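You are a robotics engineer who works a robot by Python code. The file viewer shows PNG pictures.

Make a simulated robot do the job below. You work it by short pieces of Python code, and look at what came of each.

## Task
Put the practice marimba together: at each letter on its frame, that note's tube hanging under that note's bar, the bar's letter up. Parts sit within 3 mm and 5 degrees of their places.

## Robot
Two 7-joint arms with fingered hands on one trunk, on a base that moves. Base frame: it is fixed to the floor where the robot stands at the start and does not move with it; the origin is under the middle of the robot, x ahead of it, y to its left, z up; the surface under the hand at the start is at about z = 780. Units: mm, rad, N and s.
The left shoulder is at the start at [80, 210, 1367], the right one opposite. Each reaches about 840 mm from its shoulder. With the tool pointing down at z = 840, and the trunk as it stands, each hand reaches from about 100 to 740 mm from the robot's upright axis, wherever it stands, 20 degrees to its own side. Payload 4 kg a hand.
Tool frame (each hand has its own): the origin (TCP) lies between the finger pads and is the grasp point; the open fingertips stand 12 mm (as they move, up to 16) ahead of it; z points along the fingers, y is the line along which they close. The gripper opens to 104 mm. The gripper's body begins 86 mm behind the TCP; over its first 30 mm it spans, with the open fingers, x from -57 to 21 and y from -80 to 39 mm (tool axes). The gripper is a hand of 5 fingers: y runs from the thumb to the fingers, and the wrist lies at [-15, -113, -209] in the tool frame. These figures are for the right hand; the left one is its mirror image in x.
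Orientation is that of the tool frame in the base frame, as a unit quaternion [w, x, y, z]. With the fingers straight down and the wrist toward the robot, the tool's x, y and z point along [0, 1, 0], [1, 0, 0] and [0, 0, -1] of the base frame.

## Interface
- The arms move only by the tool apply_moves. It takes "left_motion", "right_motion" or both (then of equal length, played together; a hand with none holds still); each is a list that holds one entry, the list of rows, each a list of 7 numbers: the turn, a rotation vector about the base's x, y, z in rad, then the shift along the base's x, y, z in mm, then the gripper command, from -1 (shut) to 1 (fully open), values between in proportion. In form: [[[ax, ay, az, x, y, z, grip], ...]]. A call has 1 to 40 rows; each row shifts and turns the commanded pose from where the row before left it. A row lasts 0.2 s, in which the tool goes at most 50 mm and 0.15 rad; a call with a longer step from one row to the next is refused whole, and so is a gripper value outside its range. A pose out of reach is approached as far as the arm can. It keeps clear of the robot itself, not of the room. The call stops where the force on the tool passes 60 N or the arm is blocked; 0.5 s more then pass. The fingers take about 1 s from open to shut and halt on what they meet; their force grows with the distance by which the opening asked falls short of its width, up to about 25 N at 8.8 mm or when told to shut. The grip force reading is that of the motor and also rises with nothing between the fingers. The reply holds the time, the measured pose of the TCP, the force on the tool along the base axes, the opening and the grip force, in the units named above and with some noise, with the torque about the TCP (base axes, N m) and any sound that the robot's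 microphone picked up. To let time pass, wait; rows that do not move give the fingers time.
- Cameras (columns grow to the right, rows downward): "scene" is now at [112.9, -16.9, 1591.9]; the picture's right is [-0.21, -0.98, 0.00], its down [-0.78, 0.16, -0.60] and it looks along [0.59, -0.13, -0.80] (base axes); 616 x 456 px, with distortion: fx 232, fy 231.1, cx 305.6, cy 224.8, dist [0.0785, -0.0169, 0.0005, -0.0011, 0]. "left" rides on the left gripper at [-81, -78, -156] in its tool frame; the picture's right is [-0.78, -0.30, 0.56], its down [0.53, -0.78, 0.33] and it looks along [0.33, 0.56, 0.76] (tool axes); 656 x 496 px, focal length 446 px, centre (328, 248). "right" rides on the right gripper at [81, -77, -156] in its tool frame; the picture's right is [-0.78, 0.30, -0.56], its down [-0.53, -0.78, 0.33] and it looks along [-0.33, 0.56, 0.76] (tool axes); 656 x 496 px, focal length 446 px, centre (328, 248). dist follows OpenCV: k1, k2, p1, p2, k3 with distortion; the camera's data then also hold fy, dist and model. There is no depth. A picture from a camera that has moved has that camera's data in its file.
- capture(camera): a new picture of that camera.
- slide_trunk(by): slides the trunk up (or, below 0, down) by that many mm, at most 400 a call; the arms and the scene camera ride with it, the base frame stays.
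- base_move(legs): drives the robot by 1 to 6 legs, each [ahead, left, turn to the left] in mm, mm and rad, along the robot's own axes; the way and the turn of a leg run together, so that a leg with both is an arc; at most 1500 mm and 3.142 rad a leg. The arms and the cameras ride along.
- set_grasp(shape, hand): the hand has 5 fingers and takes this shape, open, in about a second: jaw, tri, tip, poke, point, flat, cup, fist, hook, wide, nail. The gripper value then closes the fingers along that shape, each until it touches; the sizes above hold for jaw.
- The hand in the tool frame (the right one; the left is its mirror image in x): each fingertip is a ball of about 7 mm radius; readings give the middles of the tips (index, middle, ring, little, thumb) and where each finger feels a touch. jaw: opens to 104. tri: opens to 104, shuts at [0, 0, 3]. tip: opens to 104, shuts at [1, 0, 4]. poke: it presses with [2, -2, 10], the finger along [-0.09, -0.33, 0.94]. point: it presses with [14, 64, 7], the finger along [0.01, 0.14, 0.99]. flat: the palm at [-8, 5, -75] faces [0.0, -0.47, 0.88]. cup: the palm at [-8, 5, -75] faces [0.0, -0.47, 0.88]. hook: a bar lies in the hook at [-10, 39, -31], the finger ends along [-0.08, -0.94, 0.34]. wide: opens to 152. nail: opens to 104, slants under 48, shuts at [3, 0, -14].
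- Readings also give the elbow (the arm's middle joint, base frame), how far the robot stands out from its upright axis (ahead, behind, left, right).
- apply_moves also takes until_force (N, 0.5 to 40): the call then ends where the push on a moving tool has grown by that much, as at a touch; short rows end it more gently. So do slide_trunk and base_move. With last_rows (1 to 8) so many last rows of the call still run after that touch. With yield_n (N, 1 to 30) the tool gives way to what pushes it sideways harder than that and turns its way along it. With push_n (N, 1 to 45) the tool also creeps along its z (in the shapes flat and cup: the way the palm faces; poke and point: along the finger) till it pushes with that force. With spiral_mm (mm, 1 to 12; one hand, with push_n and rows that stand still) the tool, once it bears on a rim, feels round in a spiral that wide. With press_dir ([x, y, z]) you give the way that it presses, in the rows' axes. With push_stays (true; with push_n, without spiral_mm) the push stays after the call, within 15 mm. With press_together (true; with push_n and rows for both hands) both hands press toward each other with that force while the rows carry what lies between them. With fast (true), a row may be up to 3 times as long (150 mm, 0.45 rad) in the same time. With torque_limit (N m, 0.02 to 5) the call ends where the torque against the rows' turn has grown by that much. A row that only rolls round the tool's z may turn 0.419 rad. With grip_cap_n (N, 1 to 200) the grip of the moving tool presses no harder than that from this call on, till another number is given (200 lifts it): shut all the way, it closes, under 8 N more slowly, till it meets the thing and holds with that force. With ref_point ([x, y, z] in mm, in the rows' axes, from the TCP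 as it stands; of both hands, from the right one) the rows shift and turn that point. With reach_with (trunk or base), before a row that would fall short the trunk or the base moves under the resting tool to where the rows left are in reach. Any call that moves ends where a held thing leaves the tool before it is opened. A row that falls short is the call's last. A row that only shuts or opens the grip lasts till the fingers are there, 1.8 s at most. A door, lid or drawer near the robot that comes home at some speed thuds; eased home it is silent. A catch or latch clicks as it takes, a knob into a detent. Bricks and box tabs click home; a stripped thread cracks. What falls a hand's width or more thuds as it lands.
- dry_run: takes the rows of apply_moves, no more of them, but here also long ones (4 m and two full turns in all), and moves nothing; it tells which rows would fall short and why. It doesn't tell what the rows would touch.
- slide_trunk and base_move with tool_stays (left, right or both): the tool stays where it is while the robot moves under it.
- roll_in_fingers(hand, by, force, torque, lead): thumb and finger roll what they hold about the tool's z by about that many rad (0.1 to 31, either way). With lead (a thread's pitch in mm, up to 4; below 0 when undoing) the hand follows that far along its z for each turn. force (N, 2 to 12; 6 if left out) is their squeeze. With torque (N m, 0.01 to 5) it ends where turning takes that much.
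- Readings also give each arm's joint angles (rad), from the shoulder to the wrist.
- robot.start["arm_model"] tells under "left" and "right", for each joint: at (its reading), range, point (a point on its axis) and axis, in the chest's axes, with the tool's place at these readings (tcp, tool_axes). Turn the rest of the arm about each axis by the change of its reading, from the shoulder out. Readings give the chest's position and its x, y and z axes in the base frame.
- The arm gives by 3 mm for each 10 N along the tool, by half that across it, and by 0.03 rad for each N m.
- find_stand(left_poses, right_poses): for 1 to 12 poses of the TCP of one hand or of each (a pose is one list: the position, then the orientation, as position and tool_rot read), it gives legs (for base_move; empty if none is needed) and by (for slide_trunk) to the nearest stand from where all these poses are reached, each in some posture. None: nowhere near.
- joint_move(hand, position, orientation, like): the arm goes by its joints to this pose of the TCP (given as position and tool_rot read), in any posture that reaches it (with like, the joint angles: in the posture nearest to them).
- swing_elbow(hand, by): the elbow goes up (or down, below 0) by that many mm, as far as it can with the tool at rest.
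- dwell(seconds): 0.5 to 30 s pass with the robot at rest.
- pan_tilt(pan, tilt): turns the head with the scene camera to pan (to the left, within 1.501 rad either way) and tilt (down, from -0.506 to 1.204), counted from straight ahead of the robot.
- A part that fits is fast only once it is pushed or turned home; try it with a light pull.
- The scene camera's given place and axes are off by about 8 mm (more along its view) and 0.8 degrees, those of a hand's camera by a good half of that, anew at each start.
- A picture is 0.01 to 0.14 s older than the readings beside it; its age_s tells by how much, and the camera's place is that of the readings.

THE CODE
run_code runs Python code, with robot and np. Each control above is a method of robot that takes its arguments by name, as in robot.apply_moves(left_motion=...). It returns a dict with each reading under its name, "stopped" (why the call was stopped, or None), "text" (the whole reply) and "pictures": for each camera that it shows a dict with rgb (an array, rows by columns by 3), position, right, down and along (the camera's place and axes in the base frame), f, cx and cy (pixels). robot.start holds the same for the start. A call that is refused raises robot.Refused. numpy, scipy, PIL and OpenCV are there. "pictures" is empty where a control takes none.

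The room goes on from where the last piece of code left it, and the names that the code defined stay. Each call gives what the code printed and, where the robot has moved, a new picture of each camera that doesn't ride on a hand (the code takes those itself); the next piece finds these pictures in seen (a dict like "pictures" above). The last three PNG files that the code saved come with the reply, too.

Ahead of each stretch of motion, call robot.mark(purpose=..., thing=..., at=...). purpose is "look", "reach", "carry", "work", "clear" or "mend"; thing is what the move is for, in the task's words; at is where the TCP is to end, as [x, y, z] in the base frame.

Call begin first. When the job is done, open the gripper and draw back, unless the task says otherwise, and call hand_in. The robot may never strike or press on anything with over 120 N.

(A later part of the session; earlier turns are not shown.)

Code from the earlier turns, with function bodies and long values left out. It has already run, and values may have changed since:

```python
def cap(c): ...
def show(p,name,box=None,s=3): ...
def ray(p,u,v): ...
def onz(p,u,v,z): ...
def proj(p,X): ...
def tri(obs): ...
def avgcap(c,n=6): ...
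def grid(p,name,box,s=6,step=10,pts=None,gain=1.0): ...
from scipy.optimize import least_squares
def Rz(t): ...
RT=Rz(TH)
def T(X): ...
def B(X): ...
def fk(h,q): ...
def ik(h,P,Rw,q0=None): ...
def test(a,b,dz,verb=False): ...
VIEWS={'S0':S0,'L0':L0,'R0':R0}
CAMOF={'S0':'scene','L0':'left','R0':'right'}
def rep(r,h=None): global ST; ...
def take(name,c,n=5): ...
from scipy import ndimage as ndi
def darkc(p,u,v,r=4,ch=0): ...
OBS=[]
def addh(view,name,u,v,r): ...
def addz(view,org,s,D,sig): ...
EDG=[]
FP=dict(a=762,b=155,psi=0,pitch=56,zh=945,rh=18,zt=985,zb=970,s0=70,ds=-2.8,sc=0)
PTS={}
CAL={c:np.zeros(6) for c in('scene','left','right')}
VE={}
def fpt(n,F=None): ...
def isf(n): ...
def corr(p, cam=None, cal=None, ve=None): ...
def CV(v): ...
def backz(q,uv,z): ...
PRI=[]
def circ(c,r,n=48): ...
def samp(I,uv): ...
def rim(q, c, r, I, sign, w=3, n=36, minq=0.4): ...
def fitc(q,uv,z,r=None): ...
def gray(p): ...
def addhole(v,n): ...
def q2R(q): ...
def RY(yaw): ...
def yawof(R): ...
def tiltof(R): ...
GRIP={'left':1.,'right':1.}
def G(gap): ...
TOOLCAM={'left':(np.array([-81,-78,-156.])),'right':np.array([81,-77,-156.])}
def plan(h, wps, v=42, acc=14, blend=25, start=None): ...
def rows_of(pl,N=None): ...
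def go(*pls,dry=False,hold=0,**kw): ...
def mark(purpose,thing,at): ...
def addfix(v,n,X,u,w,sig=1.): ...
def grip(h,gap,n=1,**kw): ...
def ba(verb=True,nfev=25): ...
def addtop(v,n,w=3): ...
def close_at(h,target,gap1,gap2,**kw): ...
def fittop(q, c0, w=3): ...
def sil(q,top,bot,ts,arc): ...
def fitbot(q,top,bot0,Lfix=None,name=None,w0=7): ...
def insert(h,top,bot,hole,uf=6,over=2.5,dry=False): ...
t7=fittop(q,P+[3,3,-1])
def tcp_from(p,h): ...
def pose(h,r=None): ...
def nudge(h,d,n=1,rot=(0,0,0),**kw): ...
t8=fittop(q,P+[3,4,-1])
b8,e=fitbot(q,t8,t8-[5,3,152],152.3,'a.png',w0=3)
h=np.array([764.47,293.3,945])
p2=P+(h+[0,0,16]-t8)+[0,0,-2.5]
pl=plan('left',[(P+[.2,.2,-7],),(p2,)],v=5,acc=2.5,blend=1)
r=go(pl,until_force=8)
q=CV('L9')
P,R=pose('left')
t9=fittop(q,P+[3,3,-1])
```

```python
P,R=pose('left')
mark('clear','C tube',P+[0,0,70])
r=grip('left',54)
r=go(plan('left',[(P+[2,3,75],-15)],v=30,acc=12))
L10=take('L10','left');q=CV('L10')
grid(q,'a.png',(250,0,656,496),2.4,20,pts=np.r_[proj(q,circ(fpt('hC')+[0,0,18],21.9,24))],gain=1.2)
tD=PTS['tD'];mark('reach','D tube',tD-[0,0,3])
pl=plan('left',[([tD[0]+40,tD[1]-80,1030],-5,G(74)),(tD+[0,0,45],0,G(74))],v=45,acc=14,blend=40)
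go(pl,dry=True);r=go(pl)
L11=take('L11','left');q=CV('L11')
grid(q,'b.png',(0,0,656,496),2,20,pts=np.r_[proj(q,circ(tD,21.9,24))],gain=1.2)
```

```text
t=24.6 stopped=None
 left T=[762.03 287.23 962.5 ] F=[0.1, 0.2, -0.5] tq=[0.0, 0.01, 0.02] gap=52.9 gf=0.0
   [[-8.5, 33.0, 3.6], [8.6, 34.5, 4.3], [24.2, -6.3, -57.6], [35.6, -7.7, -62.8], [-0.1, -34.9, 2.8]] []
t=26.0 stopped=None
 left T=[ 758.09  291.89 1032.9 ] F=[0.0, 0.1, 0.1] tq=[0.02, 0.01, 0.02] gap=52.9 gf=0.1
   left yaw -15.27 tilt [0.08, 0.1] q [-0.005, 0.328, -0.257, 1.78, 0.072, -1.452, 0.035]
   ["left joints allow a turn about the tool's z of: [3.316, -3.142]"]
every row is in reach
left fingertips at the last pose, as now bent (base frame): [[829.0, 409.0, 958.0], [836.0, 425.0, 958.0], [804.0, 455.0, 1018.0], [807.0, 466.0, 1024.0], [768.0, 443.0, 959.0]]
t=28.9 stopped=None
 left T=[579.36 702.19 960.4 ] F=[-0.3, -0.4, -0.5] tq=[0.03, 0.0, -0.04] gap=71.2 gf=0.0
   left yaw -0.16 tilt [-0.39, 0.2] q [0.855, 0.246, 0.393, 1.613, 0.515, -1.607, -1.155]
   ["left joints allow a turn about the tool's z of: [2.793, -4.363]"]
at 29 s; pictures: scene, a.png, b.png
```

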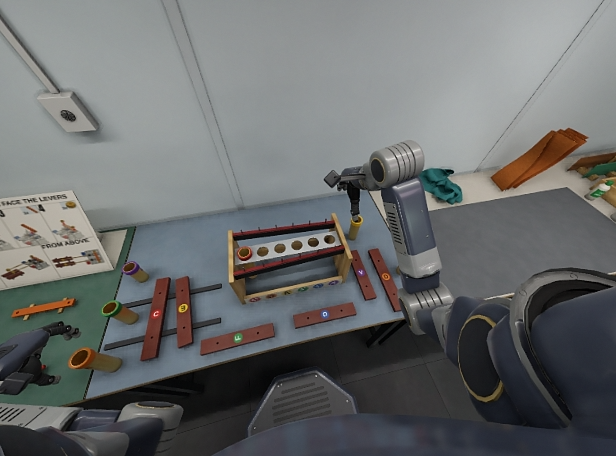

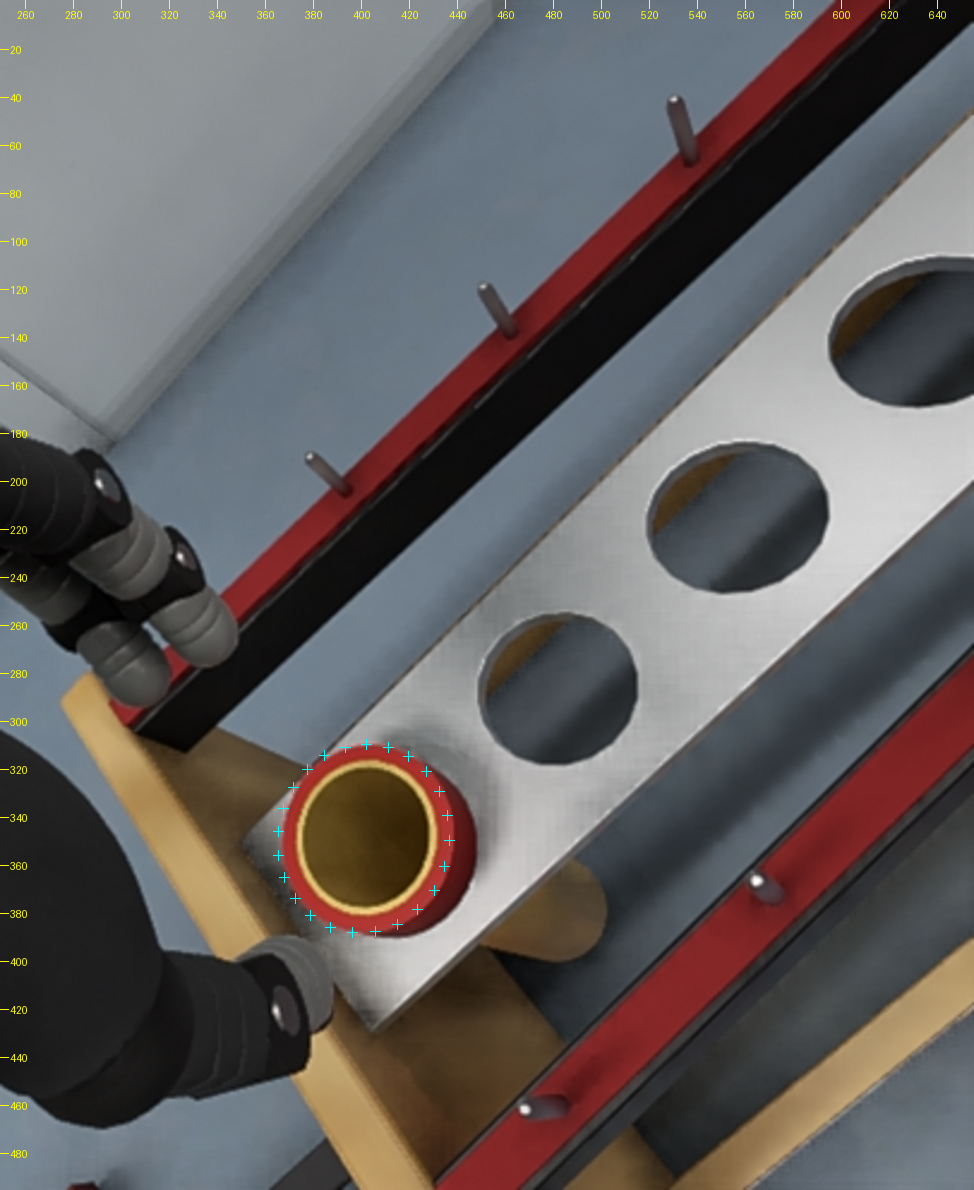

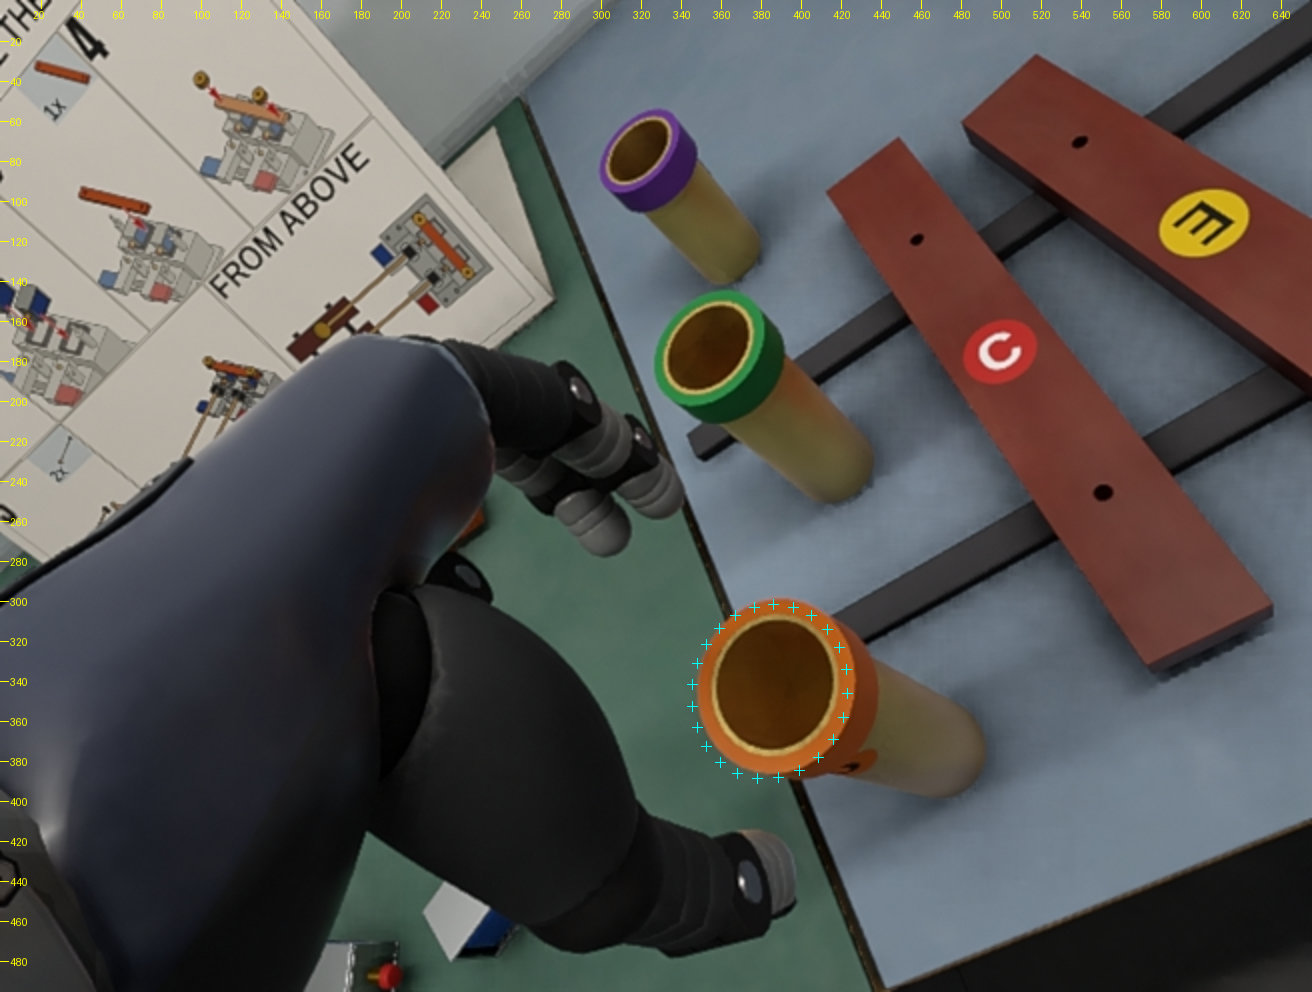

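```python
def brightc(p,u,v,r=4):
    I=np.asarray(p['rgb'],float).min(2);ui,vi=int(round(u)),int(round(v));R=int(r)+1
    if ui-R<0 or vi-R<0 or ui+R>=I.shape[1] or vi+R>=I.shape[0]: return None
    Y,X=np.mgrid[vi-R:vi+R+1,ui-R:ui+R+1];W=I[vi-R:vi+R+1,ui-R:ui+R+1]*(np.hypot(X-u,Y-v)<=r)
    k=np.unravel_index(W.argmax(),W.shape);m=W.max();w=np.clip(W-.75*m,0,None)*(np.hypot(X-X[k],Y-Y[k])<3.5)
    return (w*X).sum()/w.sum(),(w*Y).sum()/w.sum(),m
import inspect
VSIG=np.array([.6,.6,.5,1.2,1.2,1.2])
ba.__code__=ba.__code__  # same solver; per-view prior is loosened below
src='''
def ba(verb=True,nfev=25):
    names=sorted({o[1] for o in OBS if not isf(o[1])}|{e[1] for e in EDG if not isf(e[1])})
    for n in names:
        if n not in PTS:
            ob=[(CV(o[0]),o[2],o[3]) for o in OBS if o[1]==n]
            PTS[n]=tri(ob)[0] if len(ob)>1 else onz(*ob[0],880)
    vs=sorted({o[0] for o in OBS}|{e[0] for e in EDG}|{e[0] for e in LIN});fk_=list(FP);cs=list(CAL)
    x0=np.r_[[FP[k] for k in fk_],np.concatenate([CAL[c] for c in cs]),np.concatenate([VE.get(v,np.zeros(6)) for v in vs]),np.concatenate([PTS[n] for n in names])]
    P0={n:PTS[n].copy() for n in names}
    nf=len(fk_);nv=nf+18;np_=nv+6*len(vs)
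    def un(x):
        F=dict(zip(fk_,x[:nf]));C={c:x[nf+6*j:nf+6*j+6] for j,c in enumerate(cs)}
        V={v:x[nv+6*j:nv+6*j+6] for j,v in enumerate(vs)}
        return F,C,V,{n:x[np_+3*j:np_+3*j+3] for j,n in enumerate(names)}
    def fp(F,C,V,P):
        res=[C[c]/(np.array([6,6,9,10,10,10]) if c=='scene' else np.array([3,3,5,6,6,6])) for c in cs]
        res.append(np.concatenate([(P[n]-P0[n])/300 for n in names]));res.append([F['sc']])
        for g in PRI: res.append(g(F,P))
        return np.concatenate(res)
    def f(x):
        u=un(x);return np.concatenate([fv(v,*u) for v in vs]+[fp(*u)])
    dep={}
    for j,v in enumerate(vs):
        ns={o[1] for o in OBS if o[0]==v}|{e[1] for e in EDG if e[0]==v}
        d=list(range(nf))+[nf+6*cs.index(CAMOF[v])+k for k in range(6)]+[nv+6*j+k for k in range(6)]
        for n in ns:
            if not isf(n): d+=[np_+3*names.index(n)+k for k in range(3)]
        dep[v]=set(d)
    def jac(x):
        u=un(x);b=[fv(v,*u) for v in vs]+[fp(*u)];off=np.r_[0,np.cumsum([len(k) for k in b])];J=np.zeros((off[-1],len(x)))
        for i in range(len(x)):
            h=1e-6 if i<nf and fk_[i]=='psi' else 1e-3;y=x.copy();y[i]+=h;u=un(y)
            for j,v in enumerate(vs):
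                if i in dep[v]: J[off[j]:off[j+1],i]=(fv(v,*u)-b[j])/h
            if not nv<=i<np_: J[off[-2]:,i]=(fp(*u)-b[-1])/h
        return J
    s=least_squares(f,x0,jac=jac,loss='soft_l1',f_scale=2,x_scale='jac',max_nfev=nfev,ftol=1e-4)
    F,C,V,P=un(s.x);FP.update(F);CAL.update(C);VE.update(V);PTS.update(P)
    sd=np.sqrt(np.diag(np.linalg.pinv(s.jac.T@s.jac)))
    if verb:
        print('cost',round(s.cost,1),len(s.fun));print({k:(round(float(FP[k]),4 if k=='psi' else 2),round(float(sd[i]),4 if k=='psi' else 2)) for i,k in enumerate(fk_)})
        for j,c in enumerate(cs): print(c,CAL[c],sd[nf+6*j:nf+6*j+6])
        D=[]
        for v in vs: fv(v,F,C,V,P,D)
        print(D)
'''
exec(src)
LIN=[]
def fv(v,F,C,V,P,D=None):
    res=[];q=corr(VIEWS[v],cal=C[CAMOF[v]],ve=V[v]);O=[o for o in OBS if o[0]==v]
    if O:
        X=np.array([fpt(o[1],F) if isf(o[1]) else P[o[1]] for o in O]);e=proj(q,X)-np.array([o[2:4] for o in O])
        res.append((e/np.array([o[4] for o in O])[:,None]).ravel())
        if D is not None: D+=[(v,o[1],np.round(k,1).tolist()) for o,k in zip(O,e) if np.linalg.norm(k)>2.5*o[4]]
    for vv,n,uv in EDG:
        if vv!=v: continue
        c,rr,sg=(fpt(n,F),F['rh'],.9) if isf(n) else (P[n],F['rt'],.5)
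        X,t=backz(q,uv,c[2]);e=(np.linalg.norm(X-c,axis=1)-rr)*q['f']/t;res.append(e/sg)
        if D is not None and np.sqrt(np.mean(e**2))>.5: D.append((v,n,'edge rms',round(float(np.sqrt(np.mean(e**2))),2)))
    for vv,n,uv in LIN:
        if vv!=v: continue
        e=linres(q,n,uv,F);res.append(e/.7)
        if D is not None and np.sqrt(np.mean(e**2))>.5: D.append((v,n,'line rms',round(float(np.sqrt(np.mean(e**2))),2)))
    res.append(V[v]/(VSIG*(1.5 if v[1:]=='0' else 1)))
    return np.concatenate(res)
for n in 'DE': addhole('L9',n)
for n in 'DEF': addhole('L10',n)
for n in('tD','tF','tA'): addtop('L11',n,4)
PTS['tC2']=fpt('hC')+[-1,-1,18];addtop('L10','tC2')
for n,(u,v) in dict(Ch1=(458,119),Ch2=(551,246),Eh1=(539,70.5)).items(): addh('L11',n,u,v,7)
S4=take('S4','scene');q=CV('S4')
for n in('Ch1','Ch2','Eh1','Eh2','Fh1','Fh2'):
    u=proj(q,PTS[n])[0];print(n,u-addh('S4',n,*u,2))
ba()
for n in('tD','tF','tA','tC2','Ch1','Ch2','Eh1','Eh2','Fh1','tCb'): print(n,PTS[n])
for v in VE: print(v,VE[v])
print(pose('left')[0],fittop(CV('L11'),PTS['tD']))
```

```text
L9 D [765.51 236.99  18.9 ] [765.06 236.72 944.97] 0.05 24
L9 E [765.36 180.89  18.86] [764.86 180.67 944.97] 0.06 24
L10 D [765.7  236.92  18.82] [765.06 236.72 944.97] 0.07 24
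L10 E [765.57 180.86  18.84] [764.86 180.67 944.97] 0.07 24
L10 F [765.57 124.97  18.69] [764.66 124.63 944.97] 0.05 14
L11 tD [581.24 697.15  16.32] 0.02 20
L11 tF [706.51 680.34  16.11] 0.07 20
L11 tA [849.89 675.94  16.07] 0.14 20
L10 tC2 [764.45 291.93  16.19] 0.02 20
Ch1 [-0.06  0.17]
Ch2 [ 0.09 -0.02]
Eh1 [0.12 0.14]
Eh2 [ 0.18 -0.09]
Fh1 [0.08 0.03]
Fh2 [ 0.04 -0.06]
cost 95.9 1208
{'a': (764.85, 1.06), 'b': (152.61, 0.54), 'psi': (-0.0023, 0.0016), 'pitch': (56.01, 0.1), 'zh': (945.15, 1.62), 'rh': (18.8, 0.04), 'zt': (990.04, 1.6), 'zb': (970.94, 1.61), 's0': (69.76, 0.19), 'ds': (-3.01, 0.05), 'sc': (0.0, 1.0), 'rt': (16.1, 0.06)}
scene [ -1.67   8.21 -10.64   7.28   4.57  -2.54] [1.83 2.22 1.83 2.65 2.12 1.6 ]
left [-4.27 -0.49 -4.62  0.07  3.48 -4.48] [0.69 0.63 1.76 1.62 1.85 1.43]
right [-2.53  2.87  6.05 -3.58  2.    1.49] [1.23 1.08 1.62 2.35 2.34 1.87]
[('L2', 'qtD', [-0.1, 2.1]), ('L2', 'qbD', [0.3, -2.0])]
tD [580.24 696.15 920.45]
tF [706.91 680.53 894.8 ]
tA [850.62 676.26 869.73]
tC2 [763.3  291.31 964.07]
Ch1 [765.2  599.98 806.49]
Ch2 [625.89 600.35 806.41]
Eh1 [757.62 530.08 806.46]
Eh2 [631.77 511.47 806.46]
Fh1 [565.22 413.61 796.05]
tCb [826.73 407.96 788.52]
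L0 [ 0.12 -0.65 -0.02 -0.43  2.81 -1.12]
L1 [ 0.38  0.43  0.5  -0.75  0.34  0.17]
R0 [-0.67  0.61 -0.58 -1.21 -1.06 -0.19]
R1 [ 0.19 -0.15  0.31  0.38  0.54  0.14]
S0 [ 0.1   0.09 -0.08 -0.47  0.49  0.14]
S1 [-0.04  0.06  0.06  0.2   0.07  0.09]
L2 [ 0.25 -0.02 -0.15  0.23 -0.06  0.08]
S2 [-0.04 -0.02 -0.06  0.1  -0.23 -0.11]
L3 [-0.98 -0.09 -0.3   0.49 -0.36  0.67]
L5 [ 0.11  0.15 -0.08 -0.42 -0.21 -0.52]
L10 [ 0.33  0.26 -0.28 -0.09  0.58  0.27]
L11 [-0.28 -0.04 -0.22  0.28 -0.46 -0.24]
L6 [-0.4  -0.02  0.32  0.03 -0.73  0.03]
L7 [-0.1   0.1   0.04 -0.14 -0.16  0.  ]
L8 [-0.05 -0.49  0.06  0.57 -0.09 -0.25]
L9 [ 0.34 -0.03  0.12  0.    0.28  0.11]
S4 [ 0.02 -0.01  0.01  0.    0.   -0.08]
[580.33 699.99 959.67] [580.15 696.05 920.66]
at 29 s; pictures: none, as the robot has not moved
```

```python
def edge_first(I,U,N,w_in,w_out):
    s=np.arange(-w_in,w_out+.01,.1);Pp=U[None]+s[:,None,None]*N[None]
    V=np.stack([samp(I[:,:,c],Pp) for c in range(3)],-1);Gm=np.linalg.norm(np.gradient(ndi.gaussian_filter1d(V,2.5,axis=0),axis=0),axis=-1)*10
    E=[];ok=[]
    for j in range(len(U)):
        g=Gm[:,j];th=max(7,.22*g.max());k=[i for i in range(2,len(s)-2) if g[i]>th and g[i]>=g[i-1] and g[i]>g[i+1]]
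        E.append(Pp[k[0] if k else 0,j]);ok.append(bool(k))
    return np.array(E),np.array(ok)
def fitbot(q,top,bot0,Lfix=None,name=None,w0=6):
    I=np.asarray(q['rgb'],float)
    bot=np.array(bot0,float);L=Lfix or top[2]-bot[2];ts=np.linspace(max(L-60,40),L-4,10);arc=np.linspace(-1.15,1.15,17)
    for w in(w0,3,2):
        U,N=sil(q,top,bot,ts,arc);E,ok=edge_first(I,U,N,w,w)
        def mk(x):
            if Lfix: return np.r_[x[:2],top[2]-np.sqrt(max(Lfix**2-np.sum((x[:2]-top[:2])**2),1))]
            return np.r_[top[:2],x[0]]
        def f(x):
            U2,N2=sil(q,top,mk(x),ts,arc);return ((E-U2)*N2).sum(1)*ok
        so=least_squares(lambda d:f(d+(bot[:2] if Lfix else bot[2:])),np.zeros(2 if Lfix else 1),loss='soft_l1',f_scale=.3);bot=mk(so.x+(bot[:2] if Lfix else bot[2:]))
    if name:
        c=proj(q,bot)[0].astype(int);grid(q,name,(c[0]-90,c[1]-60,min(c[0]+60,656),min(c[1]+60,496)) if q['cam']=='left' else (c[0]-60,c[1]-60,c[0]+90,min(c[1]+60,496)),6,10,pts=sil(q,top,bot,ts,arc)[0],gain=1.2)
    return bot,np.round(so.fun,1)
ZT=785.5
def tubelen(v,n):
    q=CV(v);t=fittop(q,PTS[n]);b,e=fitbot(q,t,[t[0],t[1],ZT]);print('stand',t,b,'rms',np.sqrt(np.mean(e**2)).round(2));return t,t[2]-b[2]
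def pick_tube(h,top,yaw,name):
    at=top+[0,0,-4.5];mark('reach',name,at)
    pl=plan(h,[(at,yaw,G(56))],v=20,acc=8);rows=rows_of(pl)+[[0,0,0,0,0,0,G(52)],[0,0,0,0,0,0,G(31)]]
    r=robot.apply_moves(**{h+'_motion':[rows]});GRIP[h]=G(31);rep(r,h);print(r[h+'_fingertips'],r.get(h+'_touch'));return r
def holeoff(v,ns):
    q=CV(v);d=[]
    for n in ns:
        uv=rim(q,fpt('h'+n),FP['rh'],gray(q),1,n=36);x,e=fitc(q,uv,FP['zh']);d.append(x[:2]-fpt('h'+n)[:2]);print('   hole',n,d[-1],round(x[2],2),round(e,2),len(uv))
    return np.r_[np.mean(d,0),0]
NV={'left':11,'right':1,'scene':4}
def view(h):
    NV[h]+=1;v=h[0].upper()+str(NV[h]);take(v,h,4);return v
def meas_tube(h,n,L,ref,name='a.png'):
    v=view(h);q=CV(v);P,R=pose(h);t=fittop(q,P+R@[2 if h=='left' else -2,1,-3.5],4)
    b,e=fitbot(q,t,t-[0,0,L],L,name,w0=8);hh=fpt('h'+n)+holeoff(v,ref)
    d=(b-t)/np.linalg.norm(b-t);hit=b+d*(hh[2]-b[2])/d[2]
    print(v,'TCP',P,'top',t,'bot',b,'hole',hh,'bot-hole',b-hh,'axis hit-hole',(hit-hh)[:2],'tilt',np.degrees(np.arccos(-d[2])).round(1),'rms',np.sqrt(np.mean(e**2)).round(2));return P,t,b,hh
tD,LD=tubelen('L11','tD');print(LD)
r=pick_tube('left',tD,0,'D tube')
assert r['left_grasp_force']>8
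P,R=pose('left');hD=fpt('hD');zc=990+18+LD-4.5
at=np.array([hD[0]-2,hD[1]-2,hD[2]+13+LD-4.5])
mark('carry','D tube',[at[0],at[1],960])
pl=plan('left',[([P[0],P[1],P[2]+60],0),([690,450,zc+5],-8),([at[0],at[1],zc+5],-15),(at,-15)],v=42,acc=12,blend=22)
go(pl,dry=True);r=go(pl,hold=1);print(r['left_fingertips'])
P,t,b,hh=meas_tube('left','D',LD,'EF')
```

```text
stand [580.15 696.05 920.66] [580.15 696.05 787.59] rms 0.63
133.07204835482582
t=31.7 stopped=None
 left T=[579.38 695.5  917.7 ] F=[0.0, -0.1, -0.5] tq=[0.02, -0.02, 0.02] gap=35.0 gf=17.6
[[-8.7, 24.0, 4.1], [9.8, 26.8, 3.3], [24.7, -7.6, -60.4], [35.9, -7.6, -66.8], [-0.7, -24.4, 2.1]] [[-7.4, 20.1, 4.1], [9.0, 22.9, 3.2], None, None, [0.3, -19.0, 2.0]]
every row is in reach
left fingertips at the last pose, as now bent (base frame): [[809.0, -91.0, 1084.0], [822.0, -79.0, 1085.0], [804.0, -46.0, 1149.0], [810.0, -36.0, 1155.0], [775.0, -56.0, 1086.0]]
t=36.1 stopped=None
 left T=[ 763.7   233.72 1086.8 ] F=[0.1, 0.4, -1.6] tq=[-0.01, -0.02, -0.01] gap=36.1 gf=14.7
   left yaw -14.76 tilt [-0.25, -0.01] q [-0.173, 0.504, -0.267, 1.758, 0.007, -1.607, 0.208]
   ["left joints allow a turn about the tool's z of: [3.316, -2.967]"]
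[[-9.0, 25.2, 4.5], [8.9, 26.9, 3.9], [24.8, -4.1, -65.8], [37.0, -4.6, -71.0], [-1.0, -23.2, 2.4]]
   hole E [ 0.34 -0.61] 18.77 0.08 34
   hole F [ 0.45 -0.42] 18.81 0.08 36
L12 TCP [ 764.89  233.39 1085.27] top [ 764.7   235.71 1087.5 ] bot [761.77 233.79 954.48] hole [765.44 236.12 945.15] bot-hole [-3.67 -2.33  9.33] axis hit-hole [-3.88 -2.46] tilt 1.5 rms 0.92
at 36 s; pictures: scene, a.png
```

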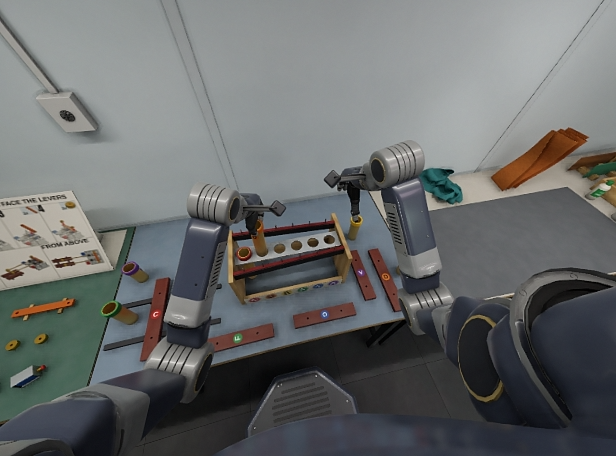

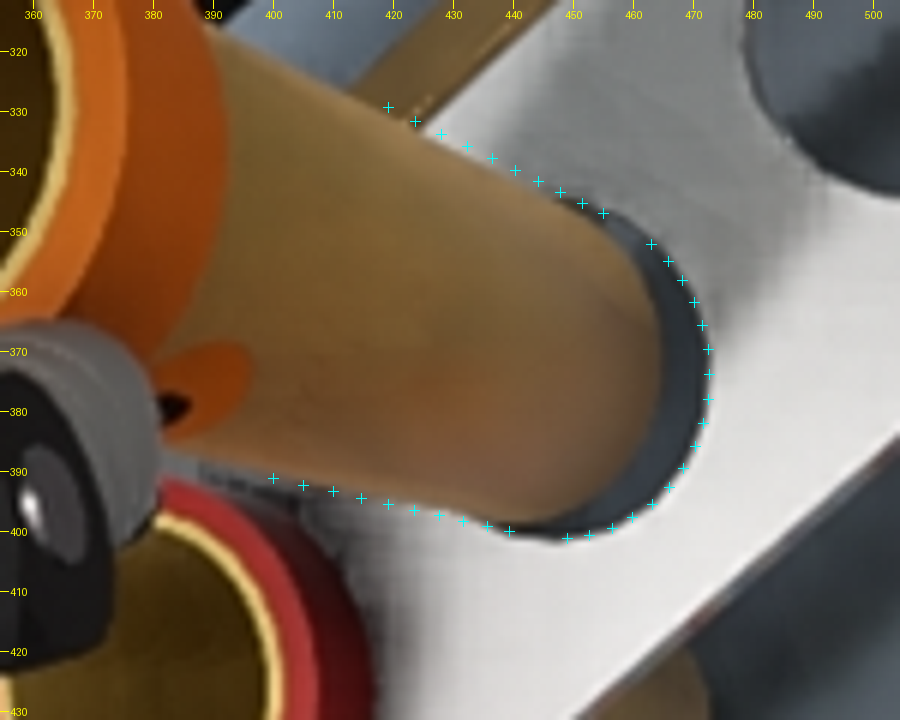

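```python
def edge_first(I,U,N,w_in,w_out):
    s=np.arange(-w_in,w_out+.01,.1);Pp=U[None]+s[:,None,None]*N[None]
    C=-np.gradient(ndi.gaussian_filter1d(samp(I[:,:,0]-I[:,:,2],Pp),3,axis=0),axis=0)*10
    Y=np.abs(np.gradient(ndi.gaussian_filter1d(samp(I.mean(2),Pp),2,axis=0),axis=0))*10
    E=[];ok=[]
    for j in range(len(U)):
        i=C[:,j].argmax();good=C[i,j]>6 and 1<i<len(s)-2
        k=[m for m in range(max(i-9,1),min(i+10,len(s)-1)) if Y[m,j]>10 and Y[m,j]>=Y[m-1,j] and Y[m,j]>Y[m+1,j]]
        if k: i=min(k,key=lambda m:abs(m-i))
        E.append(Pp[i,j]);ok.append(good)
    return np.array(E),np.array(ok)
LD=134.6
P,t,b,hh=meas_tube('left','D',LD,'EF')
q=CV('L8');print(fitbot(q,t8,t8-[5,3,152],152.3,'b.png'),'hole 764.47 293.3')
q=CV('L7');print(fitbot(q,t7,t7-[5,3,152],152.3,'c.png'),'hole 765.07 292.65')
```

```text
hole E [ 0.34 -0.6 ] 18.78 0.08 34
   hole F [ 0.46 -0.43] 18.81 0.07 36
L13 TCP [ 764.89  233.39 1085.27] top [ 764.74  235.74 1087.44] bot [766.71 237.18 952.87] hole [765.44 236.12 945.15] bot-hole [1.26 1.05 7.72] axis hit-hole [1.38 1.14] tilt 1.0 rms 0.17
(array([764.32, 292.29, 947.96]), array([ 0.3,  0.5,  0.5,  0.3,  0.2, -0.1,  0.3,  0.5,  0.8, -0. ,  0. ,  0.7,  0.3,  0.2,  0.4,  0.3,  0. ,  0.5, -0.2, -0.3,  0.1,  0.1,  0.1,  0.2,  0. ,
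        0. ,  0.1, -0.3,  0. , -0.2,  0. , -0.2, -0.1, -0.3, -0.1, -0.3,  1.5])) hole 764.47 293.3
(array([765.67, 292.14, 945.34]), array([ 0.6,  0.4,  0.4,  0.5,  0.1,  0.2,  0.3, -0.5, -0.1,  1.7,  0.5,  0.7,  0.3,  0.2,  0.5,  0.6,  0.6,  0.3,  0.5,  1.2, -0.1,  0.1, -0.1, -0. , -0.2,
       -0.2, -0.3, -0.3,  0.2,  0.1, -0.4, -0.3, -0.4,  1.8,  1.3,  1.4,  1.4])) hole 765.07 292.65
at 36 s; pictures: a.png, b.png, c.png
```

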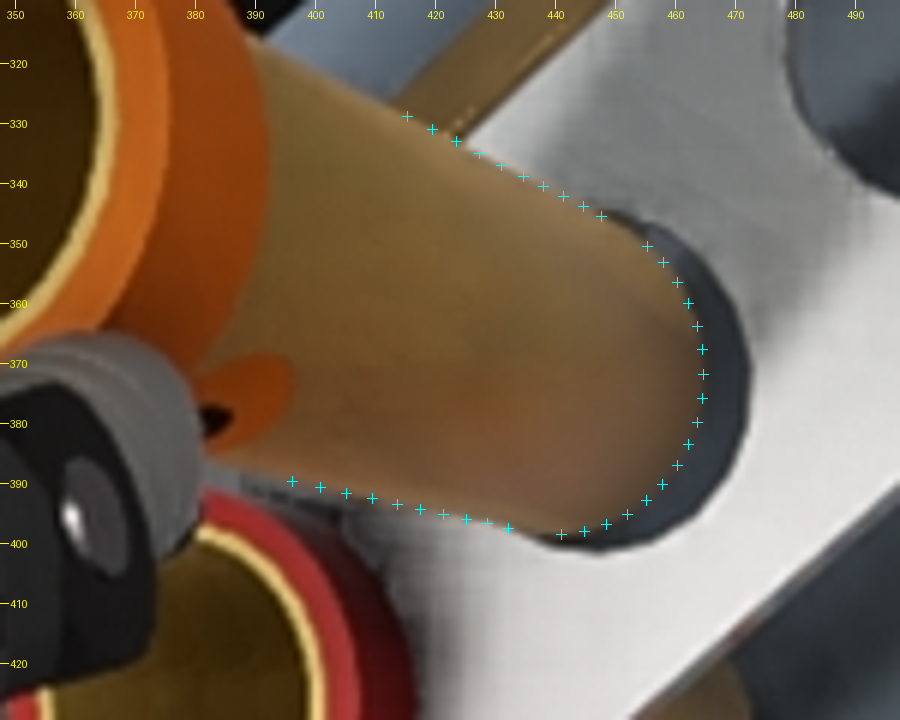

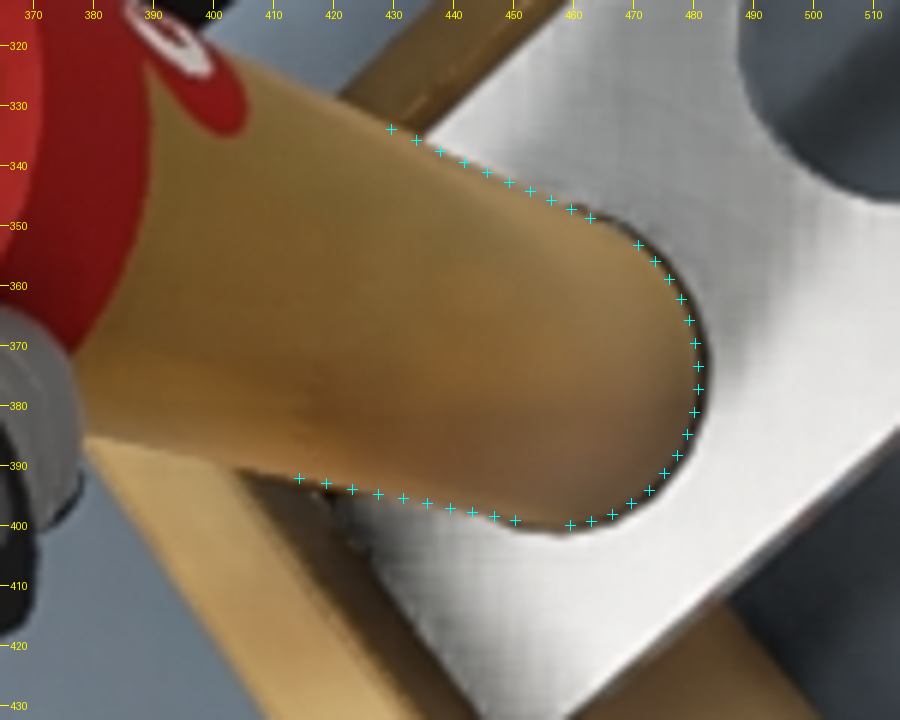

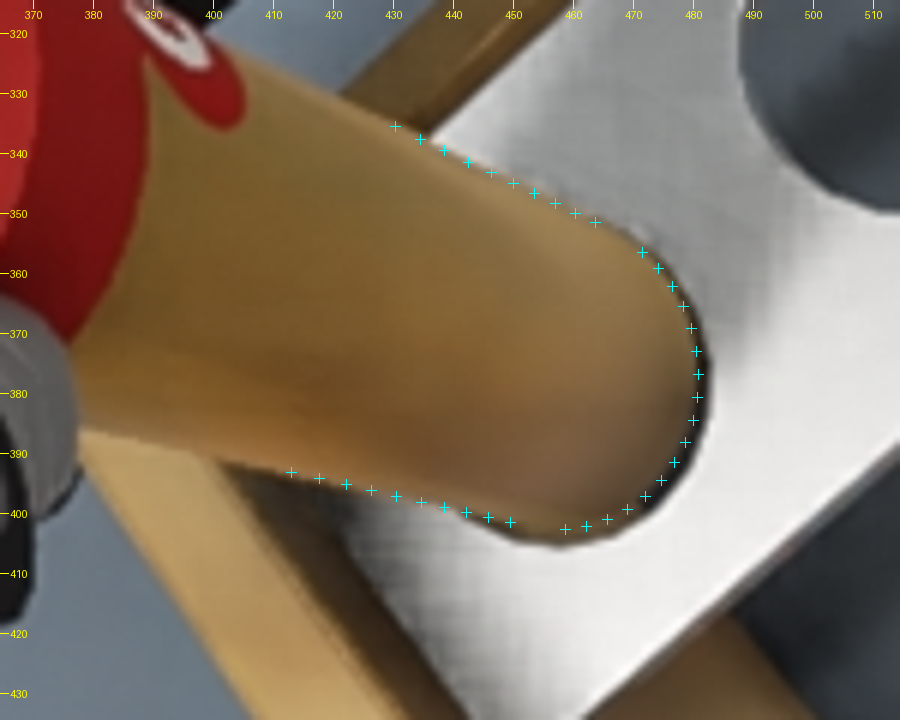

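```python
RTUBE=17.85
r=nudge('left',[-1.3,-1.05,-5],2)
P,t,b,hh=meas_tube('left','D',LD,'EF')
```

```text
t=36.9 stopped=None
 left T=[ 760.23  232.96 1082.1 ] F=[-0.5, 0.2, -1.4] tq=[0.03, -0.04, -0.02] gap=36.1 gf=15.1
   hole E [-0.2  -1.04] 18.85 0.11 34
   hole F [-0.13 -0.98] 18.84 0.06 36
L14 TCP [ 762.14  231.63 1082.52] top [ 761.96  233.97 1084.7 ] bot [764.05 235.7  950.13] hole [764.88 235.62 945.15] bot-hole [-0.82  0.08  4.98] axis hit-hole [-0.75  0.14] tilt 1.2 rms 0.27
at 37 s; pictures: scene, a.png
```

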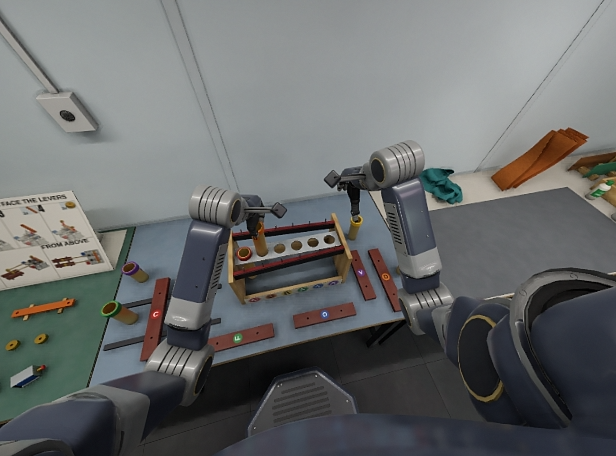

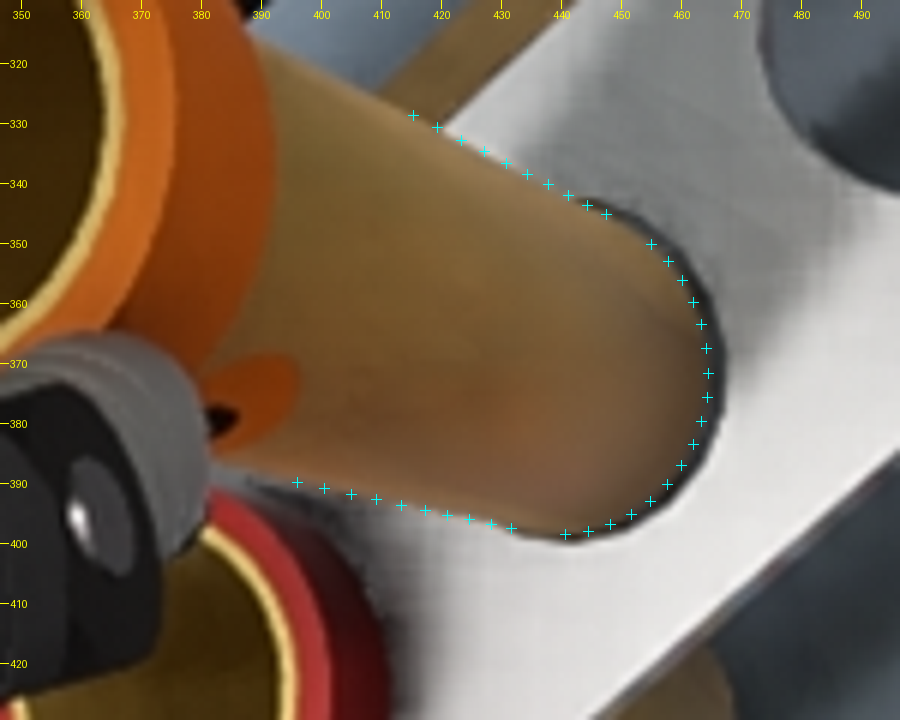

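```python
def insert(h,P,t,b,hh,uf=8,bias=(-.15,0)):
    d=hh-b+np.r_[bias,0];p1=P+[d[0],d[1],min(d[2]+1,-1)];p1b=p1+[0,0,-5];p2=P+(hh+[0,0,19]-t)+[0,0,-3.5]
    pl=plan(h,[(p1,),(p1b,),(p2,)],v=5,acc=2.5,blend=0,start=(P,pose(h)[1]))
    r=go(pl,until_force=uf);v=view(h);q=CV(v);P,R=pose(h);t=fittop(q,P+R@[2 if h=='left' else -2,1,-2.5],4);print(v,'TCP',P,'top',t,'top-hole',t-hh)
    grid(q,'a.png',(150,100,656,496) if h=='left' else (0,100,506,496),2,20,gain=1.2);return r
r=insert('left',P,t,b,hh)
```

```text
t=42.5 stopped=None
 left T=[764.94 233.58 961.3 ] F=[-1.9, 0.5, 5.5] tq=[0.05, 0.04, 0.01] gap=36.2 gf=14.3
   left yaw -14.86 tilt [-0.24, -0.27] q [-0.157, 0.283, -0.279, 1.562, -0.045, -1.196, 0.208]
   ["left joints allow a turn about the tool's z of: [2.618, -2.618]"]
L15 TCP [765.15 232.18 962.01] top [764.97 235.36 964.1 ] top-hole [ 0.1  -0.26 18.95]
at 42 s; pictures: scene, a.png
```

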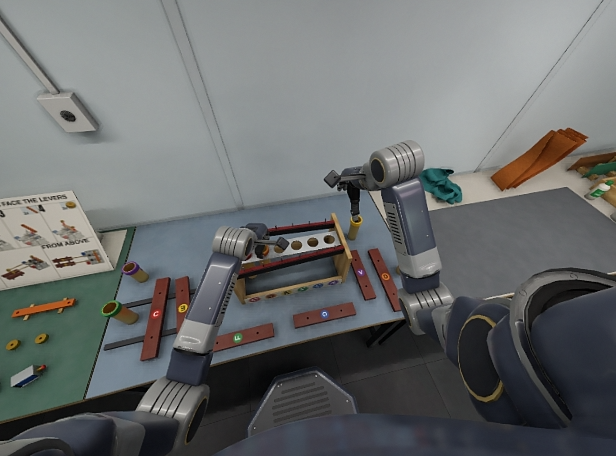

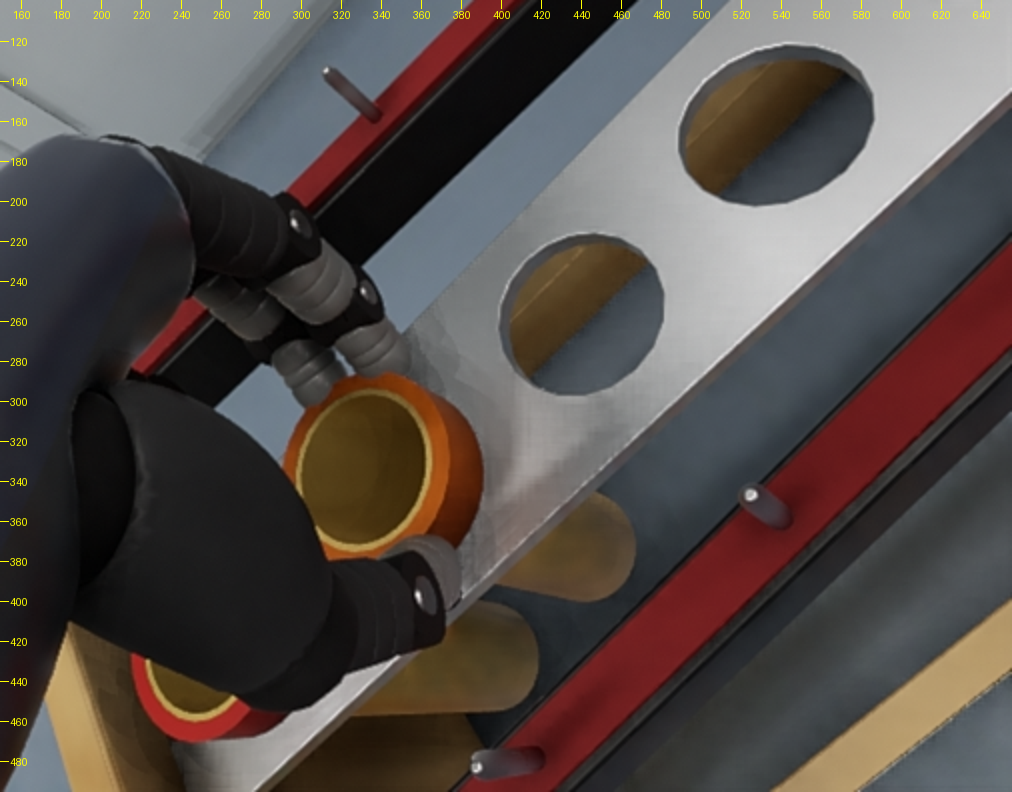

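```python
def release(h,gap=53,up=72,thing='',lat=(0,0),yaw=None):
    P,R=pose(h);at=P+[lat[0],lat[1],up];mark('clear',thing,at)
    rows=[[0,0,0,0,0,0,G(gap)]];GRIP[h]=G(gap)
    rows+=rows_of(plan(h,[(at,yawof(R) if yaw is None else yaw)],v=30,acc=10,start=(P,R)))
    r=robot.apply_moves(**{h+'_motion':[rows]});rep(r,h);return r
r=release('left',thing='D tube')
vL=view('left')
tF=PTS['tF'];mark('reach','F tube',tF-[0,0,4])
pl=plan('left',[([tF[0]+15,tF[1]-110,1030],-5,G(72)),(tF+[0,0,45],0,G(72))],v=45,acc=14,blend=40)
r=go(pl)
vF=view('left');print(vL,vF)
tE=PTS['tE'];mark('reach','E tube',tE-[0,0,4])
r=robot.set_grasp(shape='tri',hand='right');GRIP['right']=1.
pl=plan('right',[(tE+[-10,10,110],10,G(76)),(tE+[0,0,45],15,G(72))],v=42,acc=14,blend=30)
go(pl,dry=True);r=go(pl)
vE=view('right');q=CV(vE);P,R=pose('right');tipsR=np.array(r['right_fingertips'])@R.T+P
grid(q,'a.png',(0,0,656,496),2,20,pts=np.r_[proj(q,circ(tE,21.9,24)),proj(q,tipsR[[0,1,4]])],gain=1.2)
grid(q,'b.png',(250,200,400,480),4,10,pts=np.r_[proj(q,tipsR[[0,1,4]])],gain=1.5)
grid(CV(vL),'c.png',(250,0,656,496),2,20,gain=1.2)
```

```text
t=45.4 stopped=None
 left T=[ 763.75  234.39 1030.9 ] F=[0.2, 0.8, -1.3] tq=[0.0, 0.03, 0.0] gap=53.0 gf=0.1
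t=48.8 stopped=None
 left T=[708.56 684.96 940.2 ] F=[0.5, 0.6, 0.5] tq=[0.0, 0.03, 0.0] gap=70.7 gf=0.0
   left yaw -0.18 tilt [-0.21, -0.07] q [0.674, 0.391, 0.255, 1.353, 0.419, -1.335, -0.935]
   ["left joints allow a turn about the tool's z of: [1.745, -3.316]"]
L16 L17
every row is in reach
right fingertips at the last pose, as now bent (base frame): [[805.0, -444.0, 943.0], [804.0, -461.0, 942.0], [736.0, -469.0, 998.0], [733.0, -480.0, 1001.0], [688.0, -438.0, 944.0]]
t=52.5 stopped=None
 right T=[ 859.73 -129.02  944.8 ] F=[0.1, 0.1, -0.6] tq=[0.01, -0.03, 0.03] gap=72.5 gf=0.1
   right yaw 15.16 tilt [-0.0, -0.14] q [0.604, 0.639, -0.443, 1.051, 0.593, -1.075, -0.571]
   ["right joints allow a turn about the tool's z of: [2.269, -0.873]"]
at 53 s; pictures: scene, a.png, b.png, c.png
```

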